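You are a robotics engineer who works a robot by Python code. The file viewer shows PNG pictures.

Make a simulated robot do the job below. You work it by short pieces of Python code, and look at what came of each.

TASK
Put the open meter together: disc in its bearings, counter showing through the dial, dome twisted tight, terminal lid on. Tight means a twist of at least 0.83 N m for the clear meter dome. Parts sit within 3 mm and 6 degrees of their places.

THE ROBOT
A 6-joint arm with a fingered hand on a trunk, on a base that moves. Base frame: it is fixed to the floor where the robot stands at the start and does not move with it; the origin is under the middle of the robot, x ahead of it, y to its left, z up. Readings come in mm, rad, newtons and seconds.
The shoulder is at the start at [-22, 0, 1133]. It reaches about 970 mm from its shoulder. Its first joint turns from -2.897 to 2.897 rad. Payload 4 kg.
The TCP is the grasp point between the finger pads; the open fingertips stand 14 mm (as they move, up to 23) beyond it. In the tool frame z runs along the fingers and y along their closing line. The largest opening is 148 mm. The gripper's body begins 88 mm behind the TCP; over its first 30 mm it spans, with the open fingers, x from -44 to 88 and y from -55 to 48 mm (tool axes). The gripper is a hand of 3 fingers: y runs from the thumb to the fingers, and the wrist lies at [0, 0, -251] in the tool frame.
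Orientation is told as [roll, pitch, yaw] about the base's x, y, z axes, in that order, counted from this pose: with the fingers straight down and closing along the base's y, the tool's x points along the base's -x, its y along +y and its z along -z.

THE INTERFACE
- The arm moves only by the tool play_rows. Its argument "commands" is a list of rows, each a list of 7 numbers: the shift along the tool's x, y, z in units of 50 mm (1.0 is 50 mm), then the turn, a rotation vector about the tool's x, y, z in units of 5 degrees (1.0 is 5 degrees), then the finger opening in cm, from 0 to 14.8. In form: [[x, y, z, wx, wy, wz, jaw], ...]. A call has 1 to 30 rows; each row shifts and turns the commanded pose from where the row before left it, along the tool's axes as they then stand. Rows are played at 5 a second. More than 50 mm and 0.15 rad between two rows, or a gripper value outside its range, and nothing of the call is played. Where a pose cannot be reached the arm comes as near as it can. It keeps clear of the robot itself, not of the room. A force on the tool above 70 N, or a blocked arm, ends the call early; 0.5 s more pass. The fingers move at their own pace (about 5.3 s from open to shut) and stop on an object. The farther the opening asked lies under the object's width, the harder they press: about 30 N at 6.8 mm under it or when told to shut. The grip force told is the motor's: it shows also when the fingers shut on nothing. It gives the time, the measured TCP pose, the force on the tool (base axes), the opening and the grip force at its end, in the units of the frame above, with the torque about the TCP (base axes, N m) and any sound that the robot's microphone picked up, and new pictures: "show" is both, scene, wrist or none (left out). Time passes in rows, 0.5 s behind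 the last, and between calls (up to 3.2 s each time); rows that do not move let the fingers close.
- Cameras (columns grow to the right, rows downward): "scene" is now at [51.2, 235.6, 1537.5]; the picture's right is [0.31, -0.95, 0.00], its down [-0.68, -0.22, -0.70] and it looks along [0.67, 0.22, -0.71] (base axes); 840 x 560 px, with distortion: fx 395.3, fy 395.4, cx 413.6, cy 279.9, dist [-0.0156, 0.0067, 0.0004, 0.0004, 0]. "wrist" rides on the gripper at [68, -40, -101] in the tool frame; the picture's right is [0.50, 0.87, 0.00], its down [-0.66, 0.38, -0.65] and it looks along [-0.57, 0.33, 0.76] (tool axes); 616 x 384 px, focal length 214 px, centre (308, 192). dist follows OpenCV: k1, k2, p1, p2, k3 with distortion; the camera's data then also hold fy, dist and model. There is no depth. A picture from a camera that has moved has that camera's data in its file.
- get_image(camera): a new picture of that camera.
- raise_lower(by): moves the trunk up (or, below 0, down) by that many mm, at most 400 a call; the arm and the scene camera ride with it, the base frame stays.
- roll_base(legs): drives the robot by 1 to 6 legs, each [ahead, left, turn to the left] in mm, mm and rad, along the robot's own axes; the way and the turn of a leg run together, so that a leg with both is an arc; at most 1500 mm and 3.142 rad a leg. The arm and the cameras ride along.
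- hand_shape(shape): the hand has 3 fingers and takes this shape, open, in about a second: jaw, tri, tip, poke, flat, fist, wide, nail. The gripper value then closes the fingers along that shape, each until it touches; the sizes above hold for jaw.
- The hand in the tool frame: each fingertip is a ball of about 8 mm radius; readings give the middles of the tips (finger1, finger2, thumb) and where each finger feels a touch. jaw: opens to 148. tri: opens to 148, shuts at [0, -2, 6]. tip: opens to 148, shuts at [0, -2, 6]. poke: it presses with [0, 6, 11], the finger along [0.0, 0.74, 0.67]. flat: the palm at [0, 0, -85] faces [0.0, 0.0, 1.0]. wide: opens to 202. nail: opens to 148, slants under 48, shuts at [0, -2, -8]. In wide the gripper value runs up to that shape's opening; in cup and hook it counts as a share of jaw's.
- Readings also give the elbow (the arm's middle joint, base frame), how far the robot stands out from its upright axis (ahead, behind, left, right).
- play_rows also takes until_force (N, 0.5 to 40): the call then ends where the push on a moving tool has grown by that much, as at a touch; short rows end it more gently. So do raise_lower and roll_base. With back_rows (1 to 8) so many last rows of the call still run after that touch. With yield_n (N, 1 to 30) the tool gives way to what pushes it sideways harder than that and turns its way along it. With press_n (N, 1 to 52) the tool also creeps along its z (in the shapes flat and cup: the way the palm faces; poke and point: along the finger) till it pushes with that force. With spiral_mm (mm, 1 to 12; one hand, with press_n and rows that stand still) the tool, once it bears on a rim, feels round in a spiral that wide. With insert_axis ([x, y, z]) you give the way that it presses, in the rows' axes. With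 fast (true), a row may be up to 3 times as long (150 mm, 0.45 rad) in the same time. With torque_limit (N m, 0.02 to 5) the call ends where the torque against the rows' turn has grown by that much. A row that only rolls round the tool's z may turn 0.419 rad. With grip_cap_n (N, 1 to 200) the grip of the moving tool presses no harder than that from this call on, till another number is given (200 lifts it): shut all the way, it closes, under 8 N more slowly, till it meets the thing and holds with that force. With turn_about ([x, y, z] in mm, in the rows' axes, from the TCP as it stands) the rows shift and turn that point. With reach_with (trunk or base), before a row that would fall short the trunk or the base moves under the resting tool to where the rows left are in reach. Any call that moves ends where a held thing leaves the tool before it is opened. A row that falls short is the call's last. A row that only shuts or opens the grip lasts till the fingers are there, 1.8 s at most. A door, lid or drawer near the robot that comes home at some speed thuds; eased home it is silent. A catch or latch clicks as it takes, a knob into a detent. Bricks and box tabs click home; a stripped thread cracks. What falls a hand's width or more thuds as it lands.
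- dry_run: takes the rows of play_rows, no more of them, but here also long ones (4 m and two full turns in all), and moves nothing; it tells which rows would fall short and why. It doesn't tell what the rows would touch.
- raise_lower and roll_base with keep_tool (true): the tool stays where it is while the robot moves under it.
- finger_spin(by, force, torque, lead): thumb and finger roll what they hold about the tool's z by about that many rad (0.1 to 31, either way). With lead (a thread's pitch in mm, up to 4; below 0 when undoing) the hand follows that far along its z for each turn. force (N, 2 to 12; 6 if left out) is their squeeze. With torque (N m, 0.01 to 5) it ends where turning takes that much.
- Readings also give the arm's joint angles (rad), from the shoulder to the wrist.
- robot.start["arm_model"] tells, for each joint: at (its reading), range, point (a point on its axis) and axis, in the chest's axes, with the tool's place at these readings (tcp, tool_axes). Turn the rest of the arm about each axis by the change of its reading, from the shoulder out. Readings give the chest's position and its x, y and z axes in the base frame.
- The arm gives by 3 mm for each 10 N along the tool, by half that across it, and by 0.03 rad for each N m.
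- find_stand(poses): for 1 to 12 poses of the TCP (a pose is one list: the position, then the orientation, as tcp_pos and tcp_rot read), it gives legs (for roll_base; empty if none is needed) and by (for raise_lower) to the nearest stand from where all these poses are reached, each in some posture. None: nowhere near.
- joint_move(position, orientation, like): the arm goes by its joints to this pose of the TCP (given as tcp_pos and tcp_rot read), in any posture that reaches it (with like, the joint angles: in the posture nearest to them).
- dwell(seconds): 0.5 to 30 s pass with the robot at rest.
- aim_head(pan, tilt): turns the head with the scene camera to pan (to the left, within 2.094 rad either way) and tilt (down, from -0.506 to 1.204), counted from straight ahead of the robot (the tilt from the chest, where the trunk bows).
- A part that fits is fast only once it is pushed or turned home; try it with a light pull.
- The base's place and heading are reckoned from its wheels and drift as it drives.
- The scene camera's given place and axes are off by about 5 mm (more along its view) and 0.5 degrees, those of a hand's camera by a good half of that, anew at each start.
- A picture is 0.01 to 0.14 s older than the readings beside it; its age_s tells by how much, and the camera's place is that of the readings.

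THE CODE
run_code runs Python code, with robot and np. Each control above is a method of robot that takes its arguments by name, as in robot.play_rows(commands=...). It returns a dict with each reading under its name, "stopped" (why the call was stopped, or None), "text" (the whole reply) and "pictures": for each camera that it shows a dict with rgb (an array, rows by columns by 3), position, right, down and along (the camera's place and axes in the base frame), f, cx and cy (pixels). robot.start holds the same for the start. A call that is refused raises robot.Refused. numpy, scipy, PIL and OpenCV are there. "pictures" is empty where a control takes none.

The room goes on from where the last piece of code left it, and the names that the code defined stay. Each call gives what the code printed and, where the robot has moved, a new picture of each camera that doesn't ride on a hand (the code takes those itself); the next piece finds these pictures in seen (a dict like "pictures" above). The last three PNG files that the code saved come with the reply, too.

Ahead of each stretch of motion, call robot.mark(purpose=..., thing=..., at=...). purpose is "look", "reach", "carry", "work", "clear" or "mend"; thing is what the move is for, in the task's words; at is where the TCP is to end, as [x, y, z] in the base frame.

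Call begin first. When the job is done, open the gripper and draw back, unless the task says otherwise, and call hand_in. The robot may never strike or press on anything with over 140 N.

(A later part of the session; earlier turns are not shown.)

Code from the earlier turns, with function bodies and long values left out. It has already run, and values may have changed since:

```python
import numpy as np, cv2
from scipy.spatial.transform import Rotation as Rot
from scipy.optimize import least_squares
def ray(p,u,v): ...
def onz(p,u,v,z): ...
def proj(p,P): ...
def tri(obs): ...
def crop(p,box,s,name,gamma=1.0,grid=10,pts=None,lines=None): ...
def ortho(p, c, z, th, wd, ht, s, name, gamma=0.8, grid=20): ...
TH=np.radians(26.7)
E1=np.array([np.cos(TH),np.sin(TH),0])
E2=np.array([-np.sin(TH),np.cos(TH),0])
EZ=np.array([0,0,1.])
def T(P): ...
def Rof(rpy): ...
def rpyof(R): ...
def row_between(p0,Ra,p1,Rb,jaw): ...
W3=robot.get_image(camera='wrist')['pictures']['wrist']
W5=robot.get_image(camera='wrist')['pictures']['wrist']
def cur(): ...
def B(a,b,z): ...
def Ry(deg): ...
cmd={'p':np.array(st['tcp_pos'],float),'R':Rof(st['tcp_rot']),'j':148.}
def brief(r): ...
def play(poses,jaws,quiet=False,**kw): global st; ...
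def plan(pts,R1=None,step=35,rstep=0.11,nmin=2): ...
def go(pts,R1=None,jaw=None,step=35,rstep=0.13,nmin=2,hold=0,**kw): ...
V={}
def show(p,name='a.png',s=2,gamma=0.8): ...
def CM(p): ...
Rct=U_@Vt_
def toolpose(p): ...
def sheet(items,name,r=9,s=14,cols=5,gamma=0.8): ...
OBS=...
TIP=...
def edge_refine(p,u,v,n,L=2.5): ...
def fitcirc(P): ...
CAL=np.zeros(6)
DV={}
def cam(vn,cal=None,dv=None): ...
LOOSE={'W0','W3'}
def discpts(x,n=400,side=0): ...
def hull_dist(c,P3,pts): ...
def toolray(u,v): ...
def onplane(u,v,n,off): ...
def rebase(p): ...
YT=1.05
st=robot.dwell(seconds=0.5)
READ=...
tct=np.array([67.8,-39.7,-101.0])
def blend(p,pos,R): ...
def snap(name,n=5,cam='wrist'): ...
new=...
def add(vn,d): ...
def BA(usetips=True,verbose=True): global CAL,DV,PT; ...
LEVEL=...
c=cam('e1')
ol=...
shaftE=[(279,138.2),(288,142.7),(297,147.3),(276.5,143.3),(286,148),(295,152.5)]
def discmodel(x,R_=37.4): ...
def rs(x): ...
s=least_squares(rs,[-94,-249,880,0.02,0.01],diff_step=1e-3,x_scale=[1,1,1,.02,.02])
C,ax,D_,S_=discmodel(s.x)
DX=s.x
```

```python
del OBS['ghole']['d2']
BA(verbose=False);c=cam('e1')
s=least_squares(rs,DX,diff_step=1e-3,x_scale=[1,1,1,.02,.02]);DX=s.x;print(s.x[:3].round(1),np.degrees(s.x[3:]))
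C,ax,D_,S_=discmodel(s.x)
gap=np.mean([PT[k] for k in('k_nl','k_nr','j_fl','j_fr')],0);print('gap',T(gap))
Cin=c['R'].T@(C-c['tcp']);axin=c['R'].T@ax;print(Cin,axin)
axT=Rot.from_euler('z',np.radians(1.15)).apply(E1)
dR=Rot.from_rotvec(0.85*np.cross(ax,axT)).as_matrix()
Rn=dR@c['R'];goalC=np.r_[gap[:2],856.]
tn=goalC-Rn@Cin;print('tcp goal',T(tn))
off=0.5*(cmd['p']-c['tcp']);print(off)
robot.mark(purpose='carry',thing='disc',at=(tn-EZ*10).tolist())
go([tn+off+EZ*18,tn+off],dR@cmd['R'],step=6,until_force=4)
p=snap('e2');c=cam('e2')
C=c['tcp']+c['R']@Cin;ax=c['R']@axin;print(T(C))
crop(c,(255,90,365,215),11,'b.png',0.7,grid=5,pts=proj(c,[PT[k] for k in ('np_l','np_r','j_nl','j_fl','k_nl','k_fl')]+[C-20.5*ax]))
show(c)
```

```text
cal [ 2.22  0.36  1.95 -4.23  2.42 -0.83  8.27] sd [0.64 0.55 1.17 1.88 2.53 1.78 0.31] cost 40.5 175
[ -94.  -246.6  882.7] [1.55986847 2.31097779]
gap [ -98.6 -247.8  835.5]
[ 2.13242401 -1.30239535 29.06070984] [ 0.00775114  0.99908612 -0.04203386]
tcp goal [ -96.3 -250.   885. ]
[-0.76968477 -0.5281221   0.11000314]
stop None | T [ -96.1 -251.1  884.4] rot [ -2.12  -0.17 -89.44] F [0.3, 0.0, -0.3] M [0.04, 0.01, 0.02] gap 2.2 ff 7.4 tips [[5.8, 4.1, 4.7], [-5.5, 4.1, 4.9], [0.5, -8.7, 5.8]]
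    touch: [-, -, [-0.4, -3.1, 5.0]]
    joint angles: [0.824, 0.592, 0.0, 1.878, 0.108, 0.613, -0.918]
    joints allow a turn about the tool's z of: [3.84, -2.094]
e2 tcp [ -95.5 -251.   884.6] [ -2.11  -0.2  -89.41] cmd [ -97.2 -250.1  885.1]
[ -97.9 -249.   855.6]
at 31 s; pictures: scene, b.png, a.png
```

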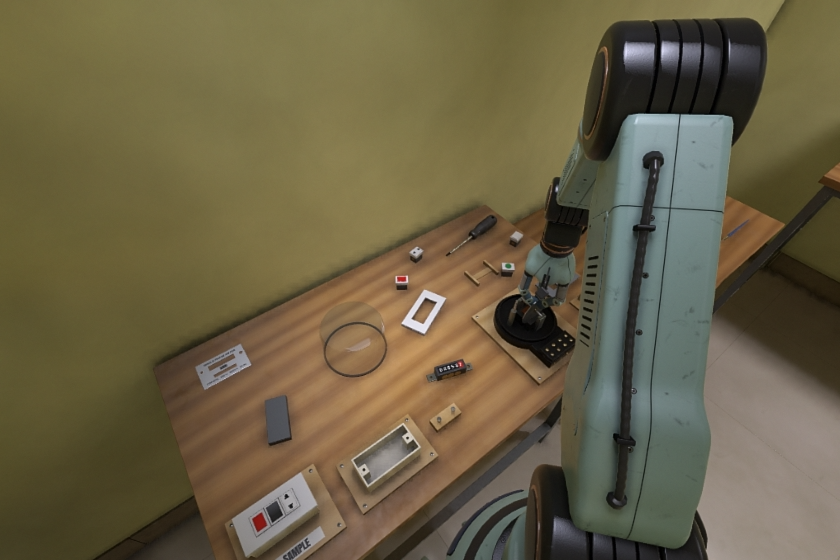

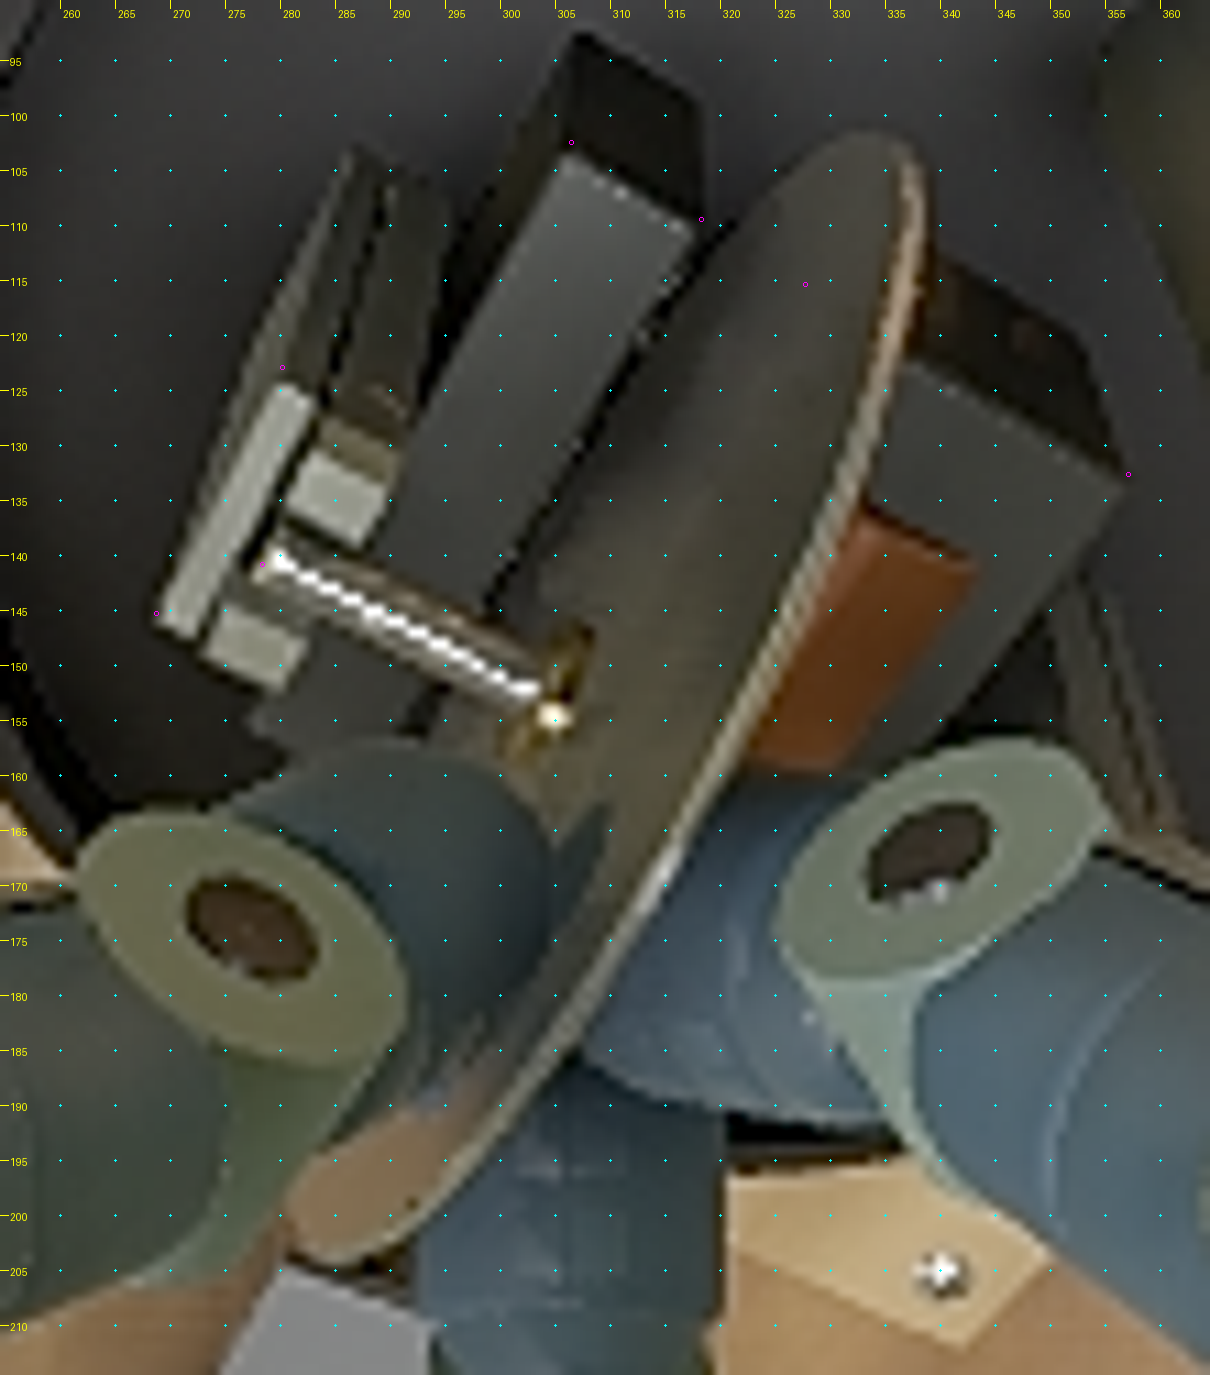

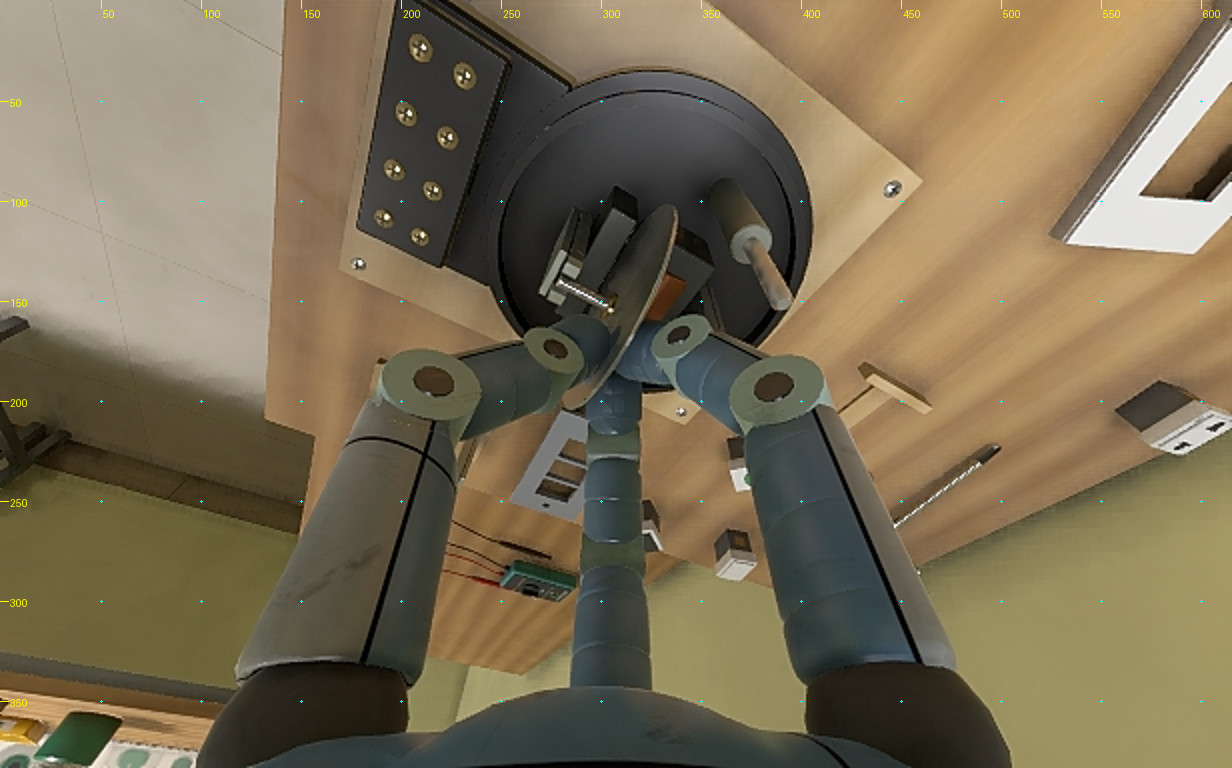

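```python
add('e2',{'np_l':(279.8,124),'np_r':(268.4,146),'j_nl':(305.9,103.3),'j_fl':(317.9,110.6),'k_fl':(357,134),'b_fr':(339.9,204.9),'bc_fr':(341.6,211.8),'b_fl':(446,93.5),'bc_fl':(461,89.8),'b_nr':(179,131.5),'t4':(209.7,23.5),'t8':(231.5,37.5),'t1':(190.7,108),'t5':(209,117.3),'shL':(374.3,121),'pinL':(391.2,150),'cA':(532,121.3),'cB':(596.3,126.3),'j_nr':(276.6,155.6)})
sheet([(k,V['e2'],*OBS[k]['e2']) for k in OBS if 'e2' in OBS[k]],'a.png',r=8,s=12,cols=6)
BA();c=cam('e2')
ol=[(333,101.5),(337,103.3),(338.7,109),(338,119),(335.5,130.5),(331,142),(325.3,153.5),(318.8,165),(312.7,176),(306.2,186),(299,194.5),(292,201.5),(285,204.2),(280.8,202),(327,104),(321.5,109.5),(315,118.5)]
shaftE=[(279.6,137.8),(289,142.3),(298,146.8),(277.2,142.6),(286,146.9),(295,151.2)]
s=least_squares(rs,[-98,-249,856,.02,0.01],diff_step=1e-3,x_scale=[1,1,1,.02,.02]);DX=s.x;print(s.x[:3].round(1),np.degrees(s.x[3:]),s.fun.round(1))
C,ax,D_,S_=discmodel(s.x)
print('tcp',T(c['tcp']),'ends',T(C-20.5*ax),T(C+41.3*ax))
print('gap',T(np.mean([PT[k] for k in('k_nl','k_nr','j_fl','j_fr')],0)),'np',T((PT['np_l']+PT['np_r'])/2),'fp',T((PT['fp_l']+PT['fp_r'])/2))
o,d=ray(c,278.3,140.3);tt=np.linalg.lstsq(np.c_[d,-ax],C-o,rcond=None)[0];print('near end along shaft',tt[1])
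print('plate inner',T(onz(c,283.2,125.8,PT['np_l'][2])),T(onz(c,271.9,147.8,PT['np_l'][2])))
```

```text
cal [ 2.26  0.38  1.98 -4.59  2.3  -1.1   8.26] sd [0.63 0.53 1.15 1.8  2.44 1.76 0.31] cost 61.7 213
W0 [3.86 4.66 1.29 0.95 0.74 8.9 ]
W3 [ 2.56  0.34 -0.89  0.36  0.2   3.79]
W5 [ 0.13 -0.28  0.04 -0.2  -0.01 -0.67]
d1 [ 0.11 -0.09  0.37  0.46 -0.92 -1.39]
d2 [ 0.38  0.21 -0.11 -0.11 -0.   -0.12]
d3 [-0.35 -0.31 -0.02 -0.07  0.23  0.24]
e1 [-0.63  0.12  0.18 -0.96  0.29  2.22]
e2 [ 0.05  0.16 -0.28  0.32 -0.7   0.74]
m1 [ 0.23  0.16 -0.2  -0.11  0.85 -0.75]
  big ('pinL', 'e2') [-0.21  0.75]
[ -98.1 -248.   855.8] [0.46173322 0.34262364] [-0.2 -0.4  0.3 -0.1 -0.8 -0.6 -0.1  0.4  0.1  0.   0.4  0.4  0.5  0.2 -0.3 -0.1  0.5  0.9  0.4  0.1 -0.4 -0.1  0.3]
tcp [ -95.4 -250.9  884.4] ends [-118.6 -248.2  855.6] [ -56.8 -247.7  856. ]
gap [ -98.8 -247.6  836.7] np [-122.3 -248.5  852.6] fp [ -54.5 -247.3  852.6]
near end along shaft -20.430591886160787
plate inner [-119.9 -239.5  852.6] [-119.5 -257.8  852.6]
at 31 s; pictures: a.png
```

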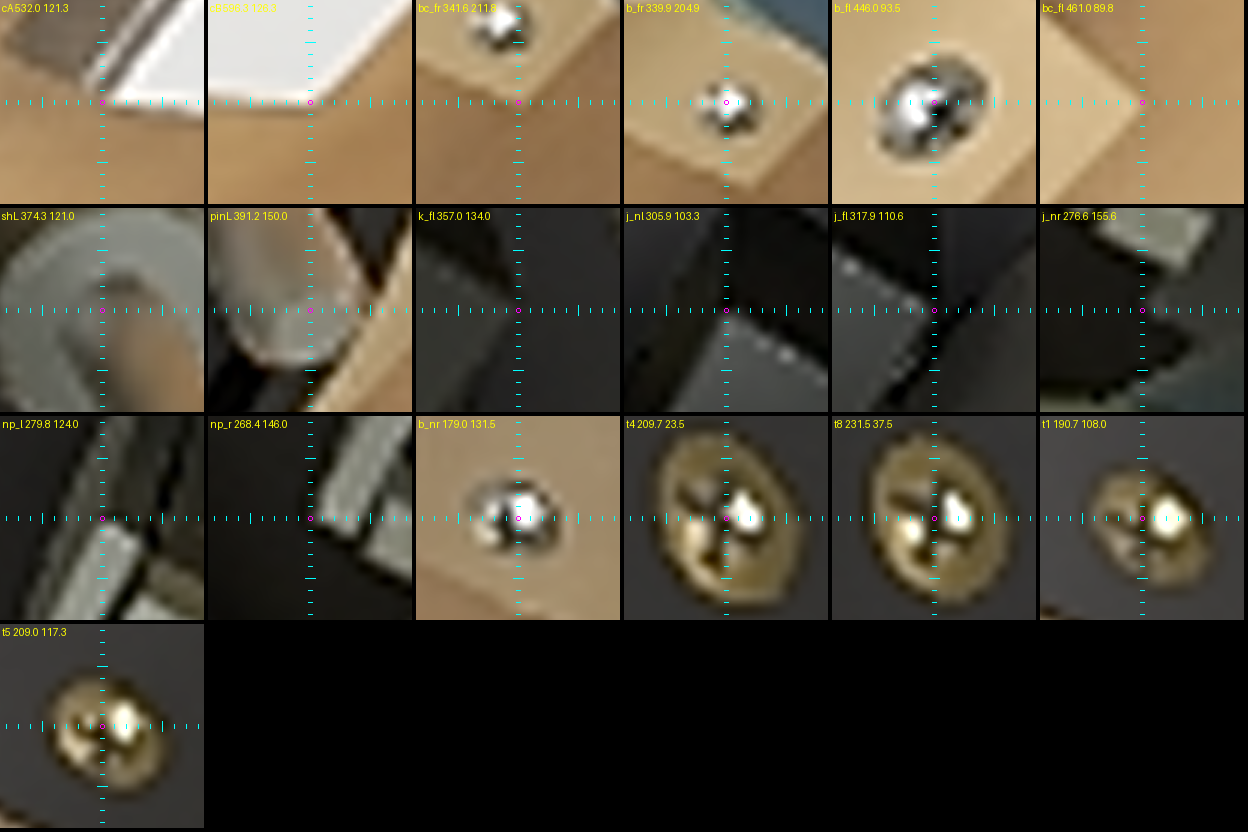

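```python
add('e2',{'pinL':(391.4,150.8),'t1':(191.4,108.6),'t5':(209.4,117.3),'b_fl':(445.8,94),'b_nr':(178.7,131.3),'b_fr':(340,205.3)})
p0=cmd['p']-0.7*E1+0.3*E2
r=play([(p0-EZ*z,cmd['R']) for z in (0.3,1.5,3,4.5,6,7.5,8.7,9.7,10.7)],[0]*9,until_force=2)
p=snap('e3');c=cam('e3')
crop(c,(255,90,365,215),11,'b.png',0.7,grid=5,pts=proj(c,[PT[k] for k in ('np_l','np_r','j_nl','j_fl','k_nl','k_fl')]))
```

```text
stop stopped in row 6: the force on the tool changed by as much as was asked; the commanded pose now lies on the row's line, as far along as the tool got | T [ -96.2 -249.4  880.1] rot [ -2.12  -0.17 -89.27] F [0.5, 1.0, 0.8] M [0.0, 0.02, 0.0] gap 2.3 ff 7.8 tips [[5.8, 4.1, 4.7], [-5.5, 4.1, 4.9], [0.5, -8.7, 5.8]]
    touch: [-, -, [-0.2, -2.6, 5.3]]
    joint angles: [0.824, 0.597, 0.0, 1.883, 0.11, 0.6, -0.92]
    joints allow a turn about the tool's z of: [3.84, -2.094]
    stopped in row 6: the force on the tool changed by as much as was asked; the commanded pose now lies on the row's line, as far along as the tool got
e3 tcp [ -96.6 -249.6  879.9] [ -2.11  -0.23 -89.27] cmd [ -96.2 -249.4  880.1]
at 33 s; pictures: scene, b.png
```

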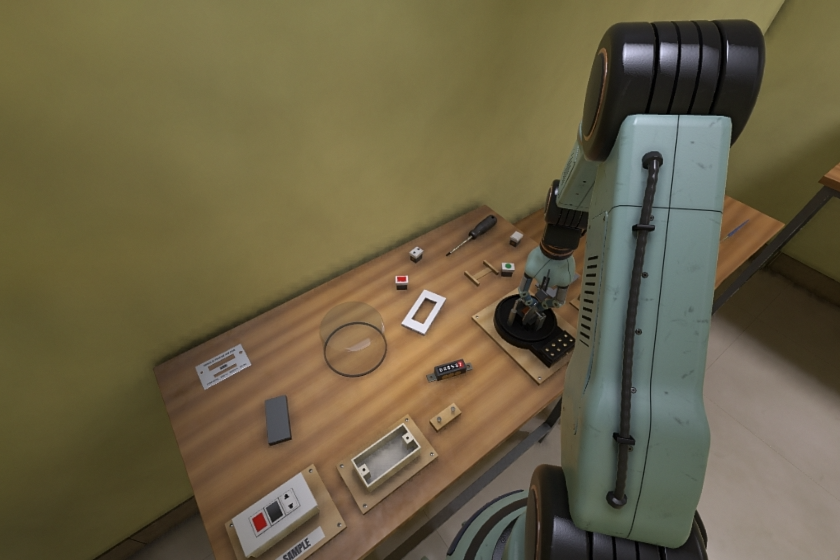

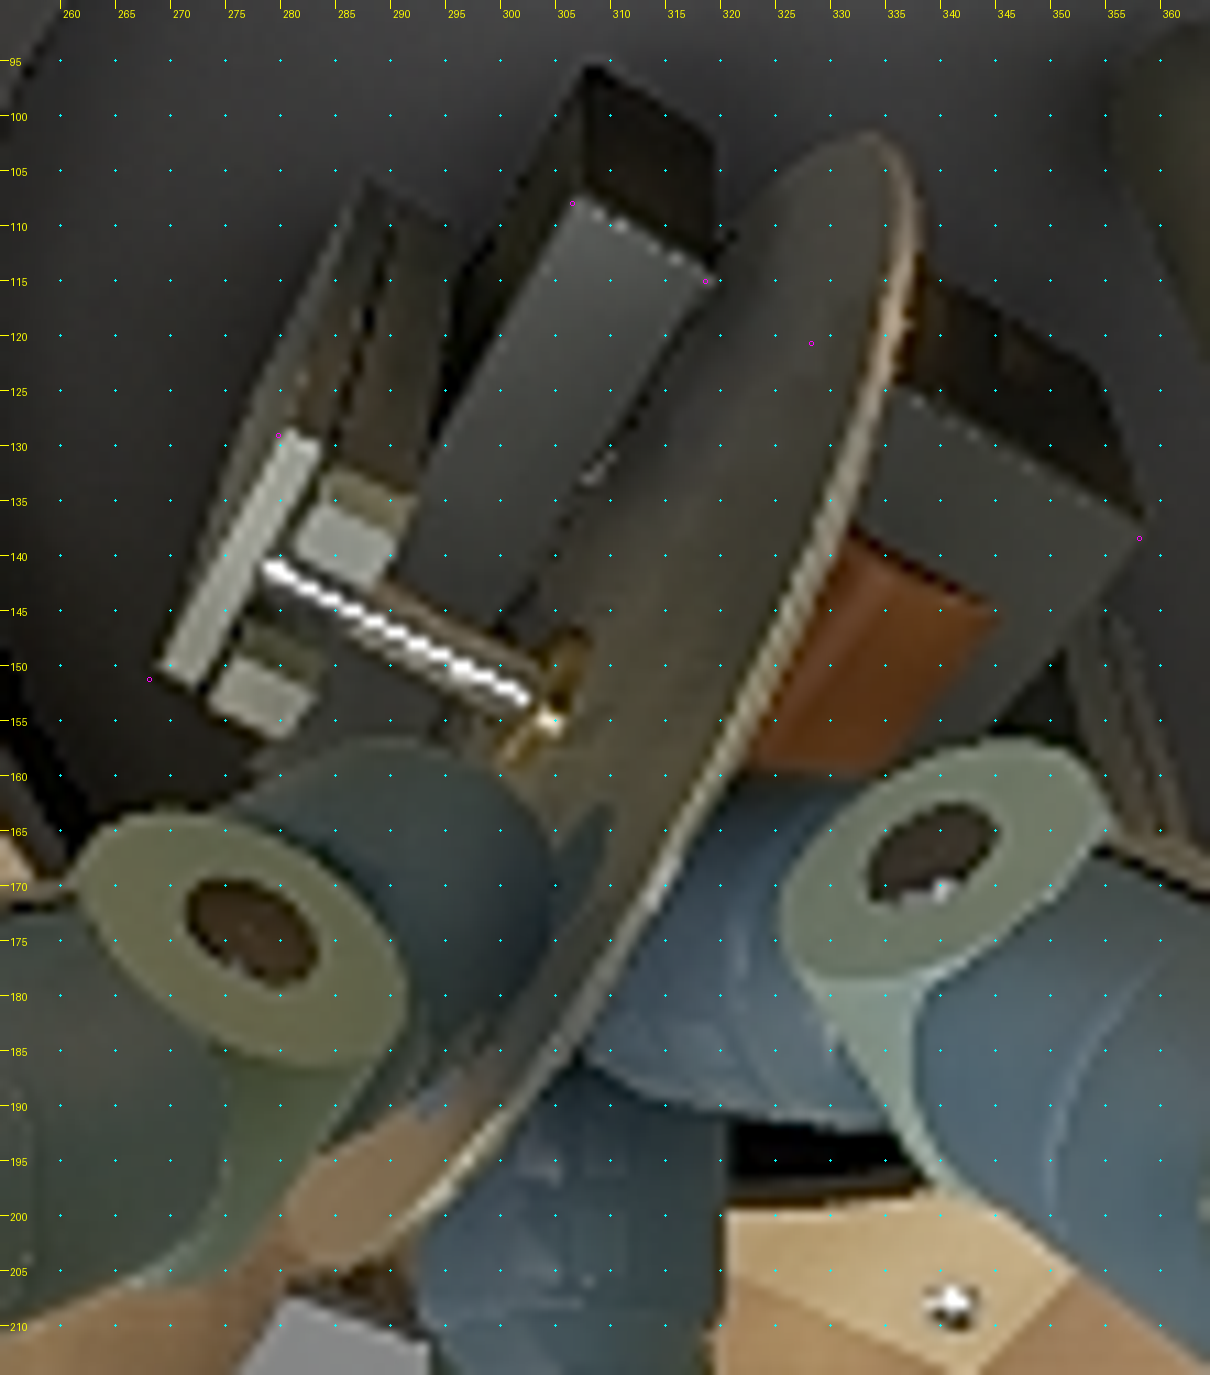

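```python
robot.mark(purpose='clear',thing='disc',at=B(-90,-235,925).tolist())
r=play([(cmd['p'],cmd['R'])]*2,[15,15])
p=snap('e4');crop(cam('e4'),(255,90,365,215),9,'a.png',0.7,grid=5)
go([cmd['p']+EZ*14,B(-96,-248,910),B(-92,-230,928)],Ry(-90),jaw=18,step=16)
p=snap('e5');c=cam('e5')
crop(c,(230,60,380,200),9,'b.png',0.7,grid=10)
```

```text
stop None | T [ -96.6 -248.2  880.2] rot [ -2.12  -0.17 -89.27] F [-2.5, 2.7, 0.4] M [-0.03, -0.08, 0.03] gap 14.4 ff 0.0 tips [[13.0, 6.6, 6.1], [-10.9, 7.1, 4.9], [0.2, -16.2, 6.1]]
    mean force: [-0.91, 1.23, 0.53]
    touch: [-, [-36.5, 20.7, -15.3], -]
    joint angles: [0.822, 0.595, 0.0, 1.888, 0.108, 0.597, -0.92]
    joints allow a turn about the tool's z of: [3.84, -2.094]
e4 tcp [ -96.7 -248.8  880.1] [ -2.13  -0.26 -89.27] cmd [ -96.2 -249.4  880.1]
stop None | T [ -93.6 -229.9  928.8] rot [ -0.11   0.29 -90.18] F [-0.2, 0.4, 0.4] M [0.01, 0.01, -0.02] gap 17.1 ff 0.0 tips [[13.6, 7.6, 6.6], [-14.6, 9.0, 6.2], [0.2, -16.9, 6.0]]
    joint angles: [0.815, 0.469, 0.0, 1.934, 0.148, 0.663, -0.922]
    joints allow a turn about the tool's z of: [3.84, -2.094]
e5 tcp [ -93.6 -230.   928.9] [ -0.18   0.27 -90.22] cmd [ -92. -230.  928.]
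at 36 s; pictures: scene, a.png, b.png
```

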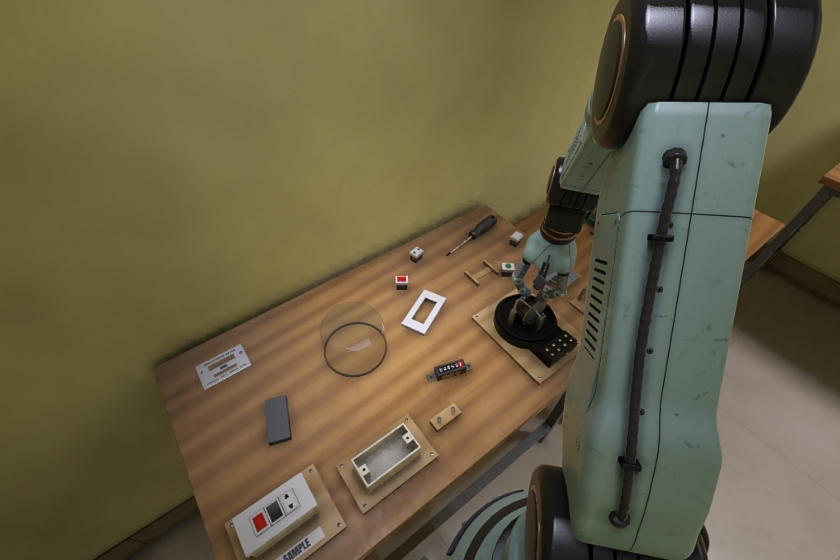

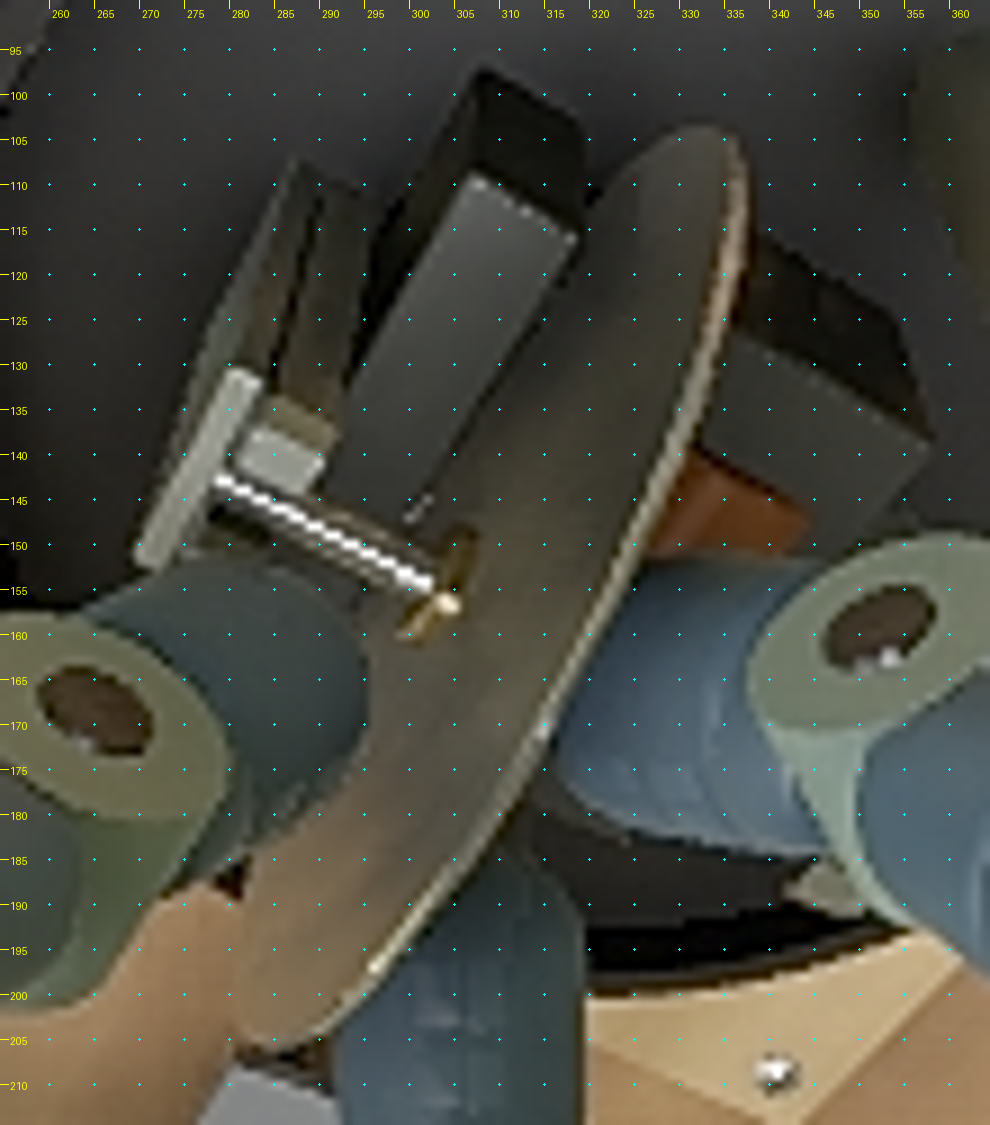

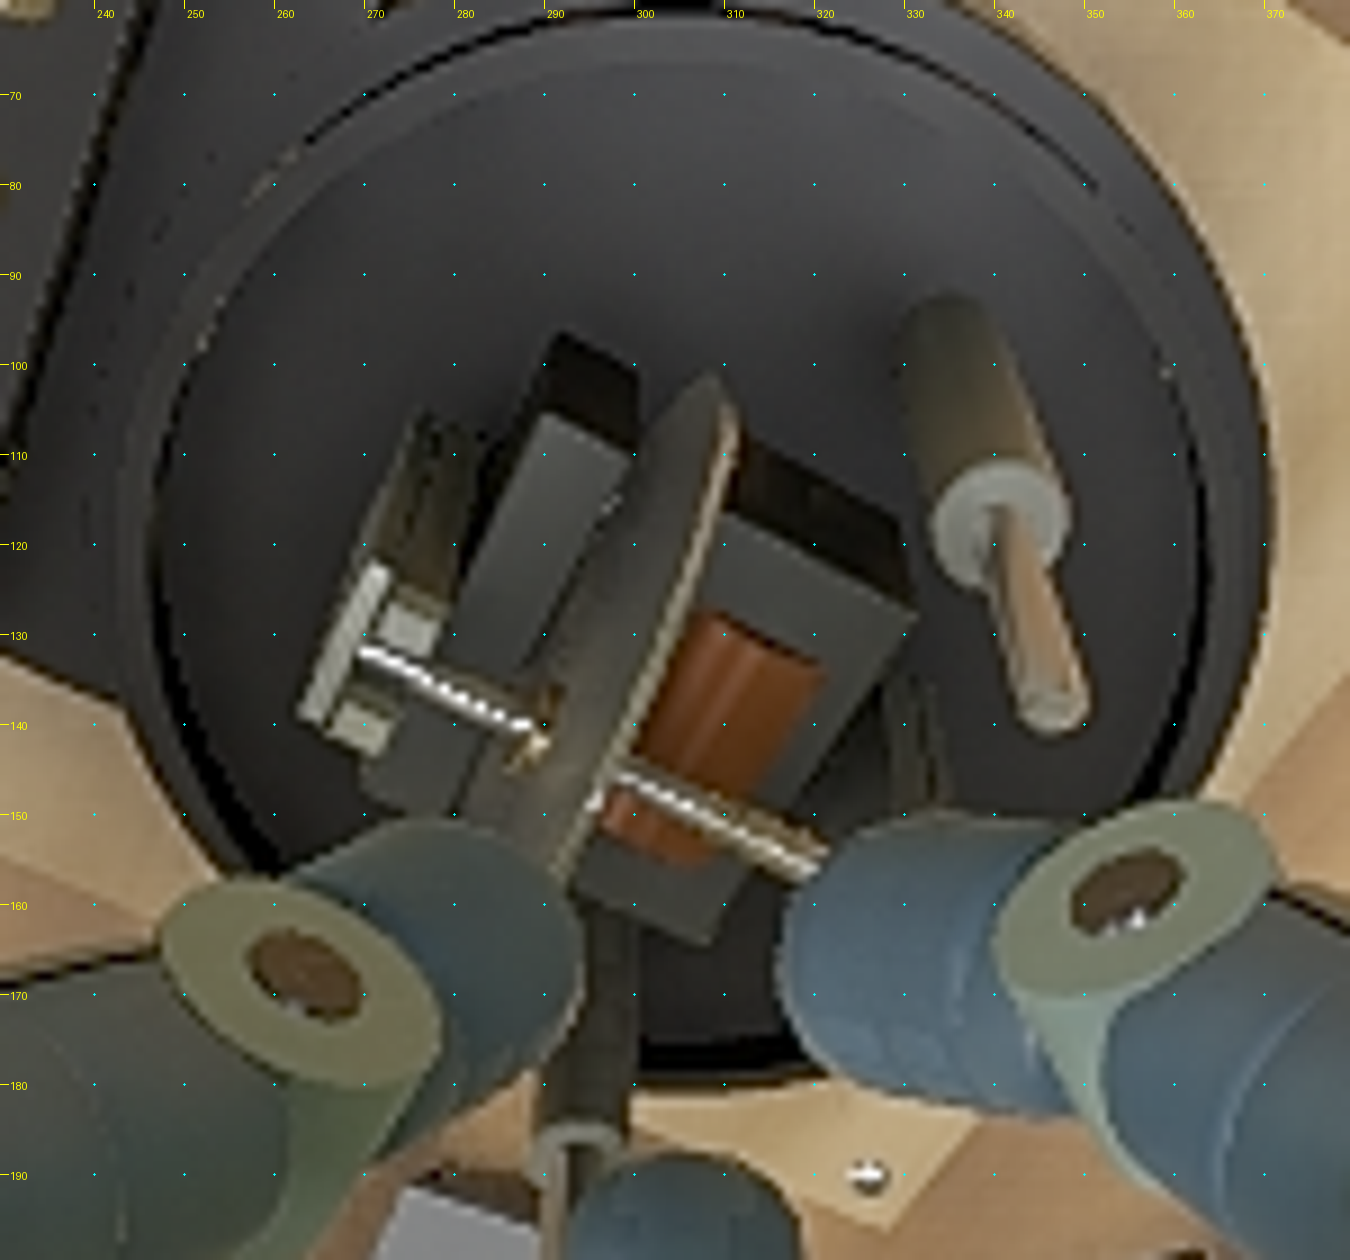

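```python
add('e5',{'np_l':(270,121.8),'np_r':(262.6,138.8),'j_nl':(290,105.2),'j_fl':(299.6,110.3),'k_fl':(331.6,127.8),'k_fr':(308.2,164.8),'b_fr':(326,190.4),'bc_fr':(328.3,196.3),'shL':(340.7,118),'pinL':(346.9,138.3)})
BA(verbose=False)
sc=snap('s1',n=8,cam='scene')
ks=['b_fr','b_fl','b_nr','t1','t4','t5','t8','cA','cB','red','green','ghole','bc_fl','ciA','ciB']
uv=proj(sc,[PT[k] for k in ks])
sheet([(k,sc,*q) for k,q in zip(ks,uv)],'a.png',r=8,s=14)
crop(sc,(415,345,485,395),16,'b.png',0.7,grid=5)
crop(W3,(290,88,350,145),16,'c.png',0.7,grid=5)
```

```text
cal [ 2.25  0.45  2.1  -4.91  1.9  -0.95  8.27] sd [0.62 0.52 1.14 1.76 2.37 1.75 0.31] cost 62.9 233
  big ('k_fr', 'e5') [-0.91  0.16]
at 36 s; pictures: a.png, b.png, c.png
```

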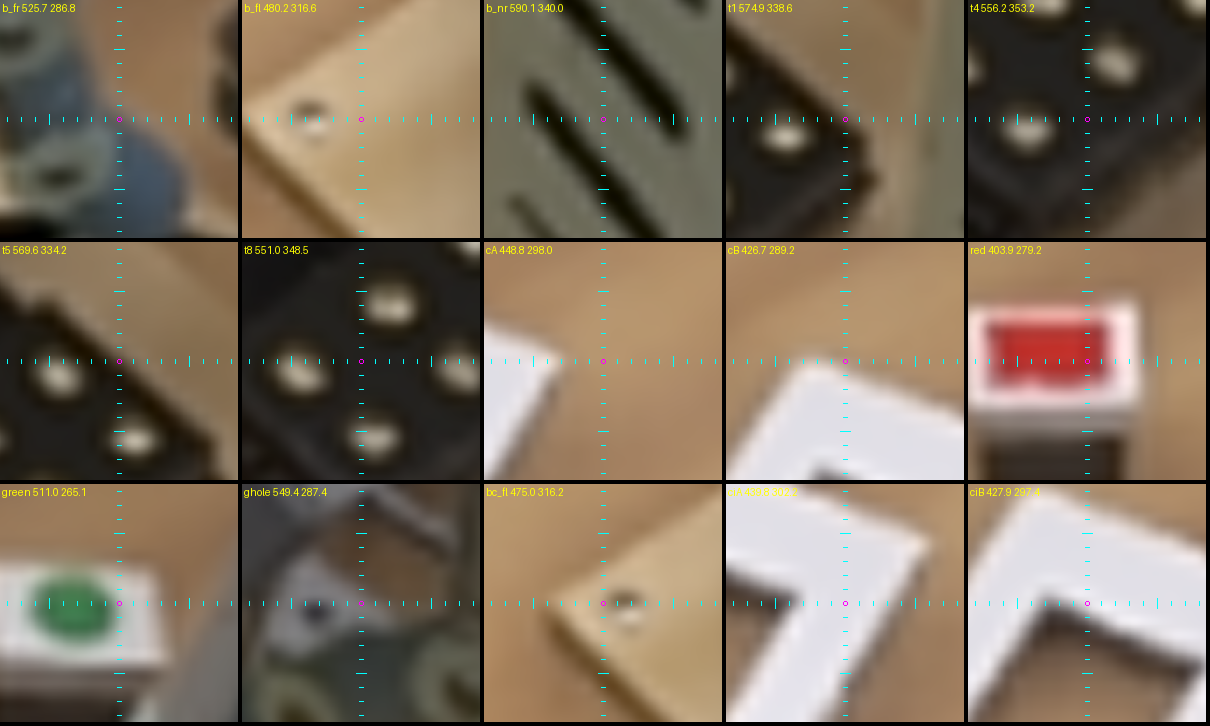

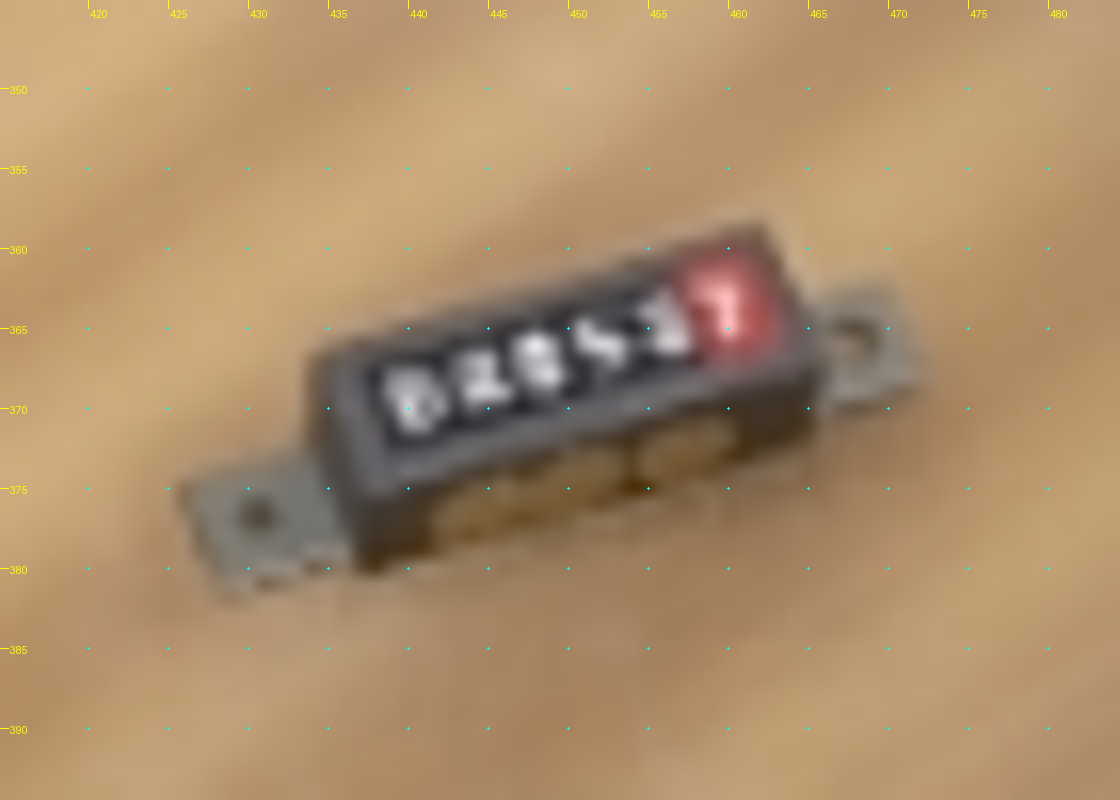

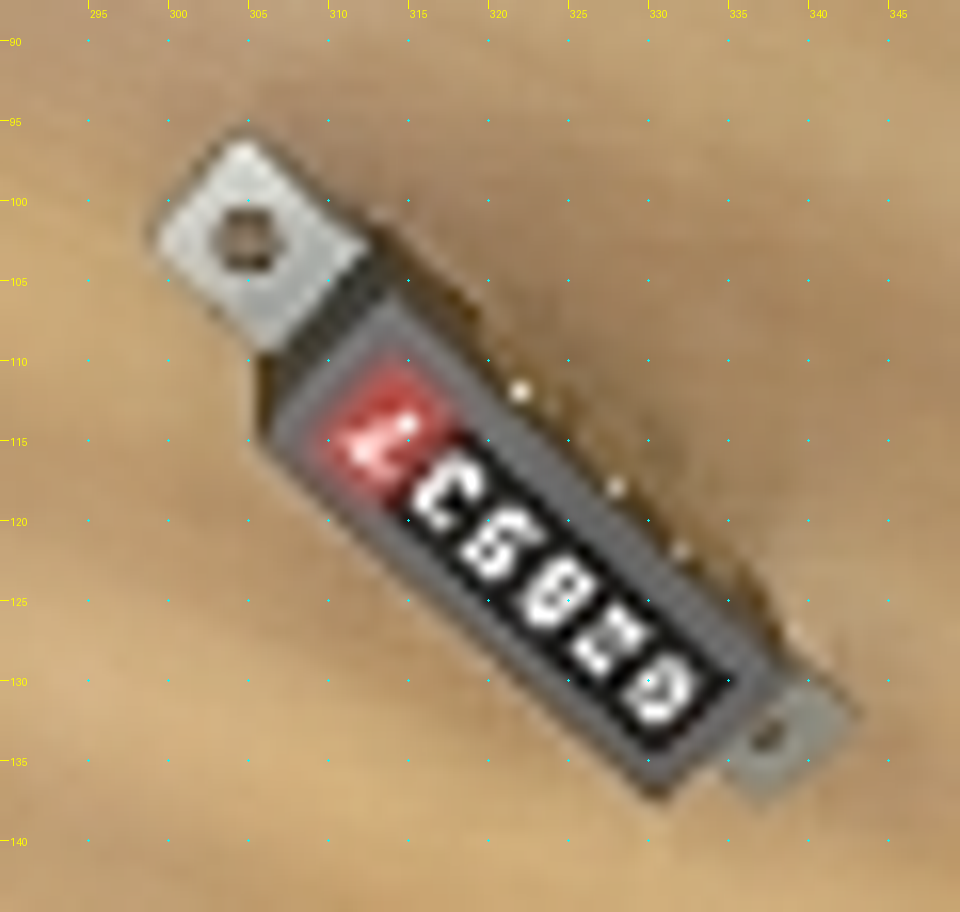

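```python
SOBS={'b_fl':(476.7,316.7),'t1':(570.6,339.8),'t4':(551.9,354),'t5':(565.3,335.3),'t8':(546.6,349.4),'cA':(446,297.7),'cB':(423.8,288.9),'red':(401.1,278.5),'green':(507.7,265.5),'ghole':(546.1,288),'bc_fl':(471.3,316.1),'ciA':(436.2,301.4),'ciB':(424.6,297)}
def regscene(p):
    def mk(x):
        q=dict(p);C=Rot.from_rotvec(x[3:]*1e-3).as_matrix()@CM(p);q.update(position=p['position']+x[:3],right=C[:,0],down=C[:,1],along=C[:,2]);return q
    ks=list(SOBS)
    f=lambda x:np.r_[((proj(mk(x),[PT[k] for k in ks])-[SOBS[k] for k in ks])/0.35).ravel(),x[:3]/6,x[3:]/9]
    s=least_squares(f,np.zeros(6));print('scene',s.x.round(1),round(s.cost,1));return mk(s.x)
SC=regscene(sc);w3=cam('W3')
cp={}
for k,(a,b_) in {'hL':((430.6,376.7),(337.2,133.3)),'hR':((467.5,366),(304.9,102.5)),'fl':((434.6,366.2),(330.6,137.8)),'fr':((462,358.3),(305.6,114.8)),'nr':((466.2,367.3),(313.8,106)),'nl':((437.5,375.8),(338.8,129.8))}.items():
    cp[k],e=tri([(SC,*a),(w3,*b_)]);print(k,T(cp[k]),e)
dd=T(cp['hL'])-T(cp['hR']);print(np.degrees(np.arctan2(-dd[0],dd[1])),np.linalg.norm(dd))
```

```text
scene [  0.7  -2.6   1.9 -10.1   5.3   4.7] 4.6
hL [-68.6   6.4 784.7] [0.3, 0.3]
hR [-93.3 -73.5 783.2] [0.0, 0.0]
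fl [-63.1  -7.2 805.8] [0.2, 0.2]
fr [-80.8 -66.4 803.7] [0.6, 0.6]
nr [-100.9  -60.3  803.2] [0.2, 0.2]
nl [-81.9  -0.4 802. ] [0.1, 0.1]
-17.178283799340967 83.64418688707543
at 36 s; pictures: none, as the robot has not moved
```

```python
robot.mark(purpose='reach',thing='counter',at=B(-76.2,-35.1,803).tolist())
go([B(-88,-150,922),B(-79,-55,885),B(-76.2,-35.1,832)],Ry(-107.2),jaw=56,step=28)
p=snap('c1');c=cam('c1');show(c)
crop(c,(240,80,380,230),8,'b.png',0.8,grid=10,pts=proj(c,list(cp.values())))
```

```text
stop None | T [-78.2 -34.9 831.1] rot [  -0.06    0.34 -107.37] F [0.1, -0.1, -0.4] M [-0.01, -0.01, -0.03] gap 55.1 ff 0.1 tips [[31.1, 17.7, 5.4], [-30.8, 17.8, 5.6], [-0.4, -35.9, 5.5]]
    joint angles: [0.389, 0.529, 0.0, 2.267, 0.223, 0.239, -0.298]
    joints allow a turn about the tool's z of: [3.316, -2.618]
c1 tcp [-77.8 -35.  830.6] [  -0.1     0.33 -107.41] cmd [-76.2 -35.1 832. ]
at 39 s; pictures: scene, a.png, b.png
```

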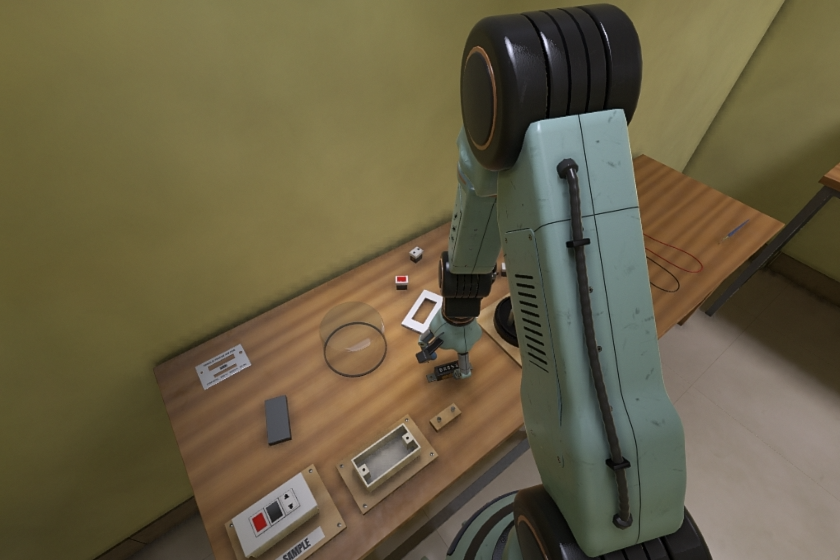

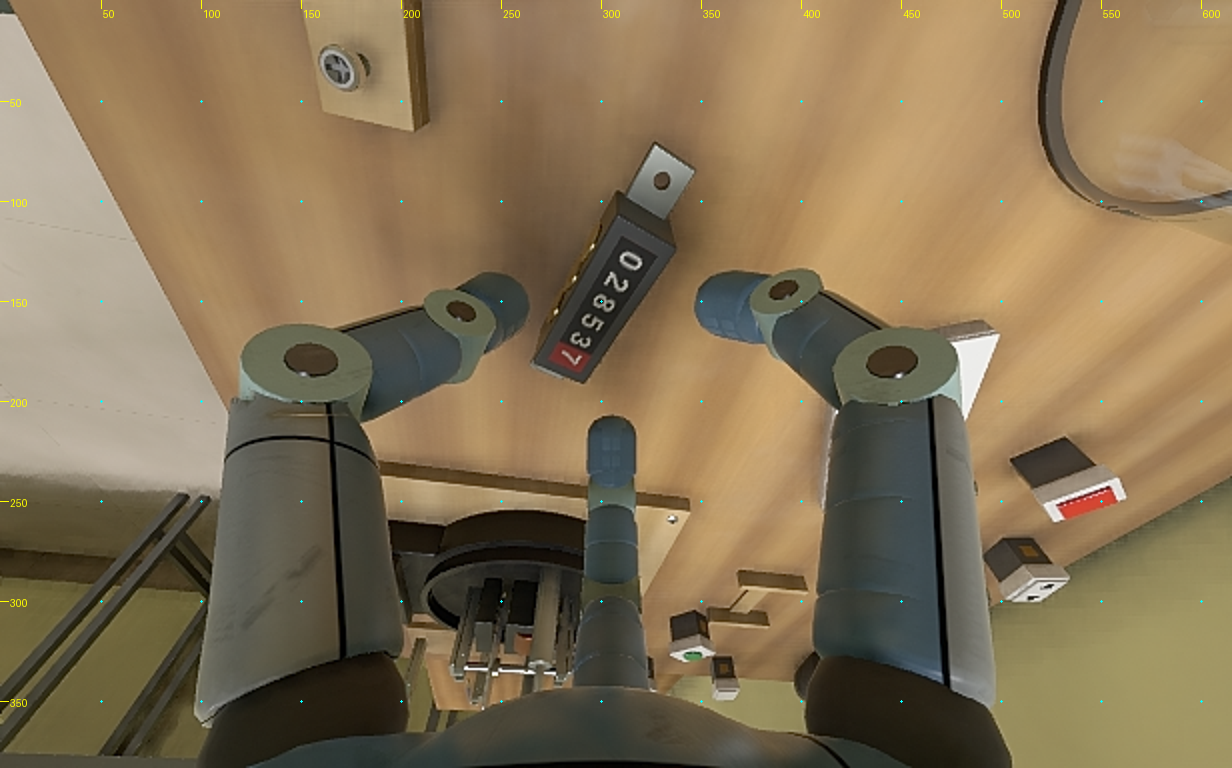

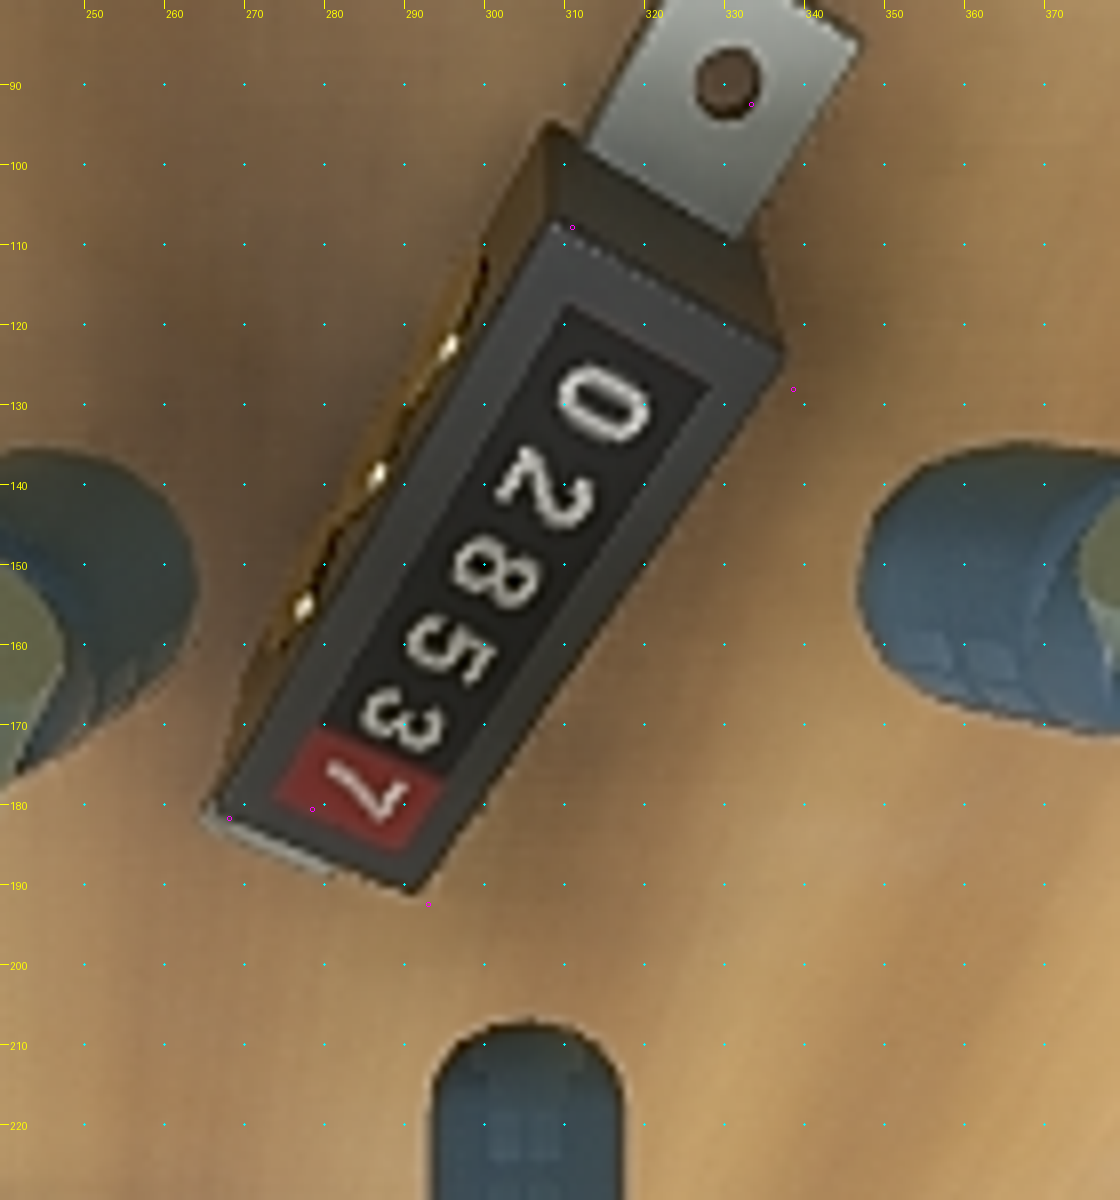

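```python
add('W3',{'C_hL':(337.2,133.3),'C_fl':(330.6,137.8),'C_fr':(305.6,114.8),'C_nr':(313.8,106),'C_nl':(338.8,129.8)})
add('c1',{'C_hL':(330.4,90),'C_fl':(337.9,123.5),'C_fr':(291.3,191.4),'C_nr':(265.8,180.4),'C_nl':(308.3,107.4),'b_fl':(335.7,259.4),'bc_fl':(344.3,254.7),'green':(346.3,327.5),'red':(542.5,250.5),'HL':(402.3,292.7)})
add('W5',{'C_hL':(324.3,11.7)})
sheet([(k,V['c1'],*OBS[k]['c1']) for k in OBS if 'c1' in OBS[k]]+[('hL',W5,324.3,11.7)],'a.png',r=8,s=12,cols=6)
LEVEL.append(['C_fl','C_fr','C_nr','C_nl'])
BA();c=cam('c1')
for k in PT:
    if k[:2] in('C_','sh','pi','bc'):print(k,T(PT[k]))
crop(c,(205,275,300,360),12,'b.png',0.7,grid=10,pts=proj(c,[PT[k] for k in ('np_l','np_r','fp_l','fp_r','shL','shR')]))
```

```text
cal [ 2.26  0.01  1.8  -4.8   5.17 -2.36  8.25] sd [0.56 0.47 1.06 1.6  2.06 1.51 0.31] cost 84.3 254
W0 [4.29 3.73 1.2  0.71 0.54 8.56]
W3 [ 1.6  -0.16  0.11  1.06 -0.09  5.11]
W5 [ 0.1  -0.23 -0.23 -0.02  0.24  0.36]
c1 [ 0.42  0.4   0.6   0.45 -1.79 -0.03]
d1 [ 0.26 -0.2   0.34  0.26 -0.77 -1.6 ]
d2 [ 0.48  0.18 -0.1  -0.13 -0.02 -0.13]
d3 [-0.23 -0.33 -0.   -0.09  0.21  0.22]
e1 [-0.82  0.06  0.09 -0.93  0.91  2.16]
e2 [-0.21  0.13 -0.39  0.21 -0.34  0.93]
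e5 [-0.06 -0.16 -0.17 -0.82  0.31 -0.91]
m1 [-0.05  0.14 -0.2   0.02  1.21 -0.59]
  big ('HL', 'c1') [0.66 1.05]
  big ('k_fr', 'e5') [-0.92  0.15]
bc_fr [   1.8 -330.3  789.9]
bc_fl [  -2.1 -161.1  789.7]
shL [ -75.3 -205.4  858.5]
shR [ -73.4 -290.   858.6]
pinL [ -75.5 -205.1  894.7]
pinR [ -73.4 -289.7  894.6]
C_hL [-70.4   8.  786. ]
C_fl [-63.2  -5.3 803.6]
C_fr [-81.6 -65.8 803.6]
C_nr [-102.   -59.4  803.6]
C_nl [-83.2   0.2 803.6]
at 39 s; pictures: a.png, b.png
```

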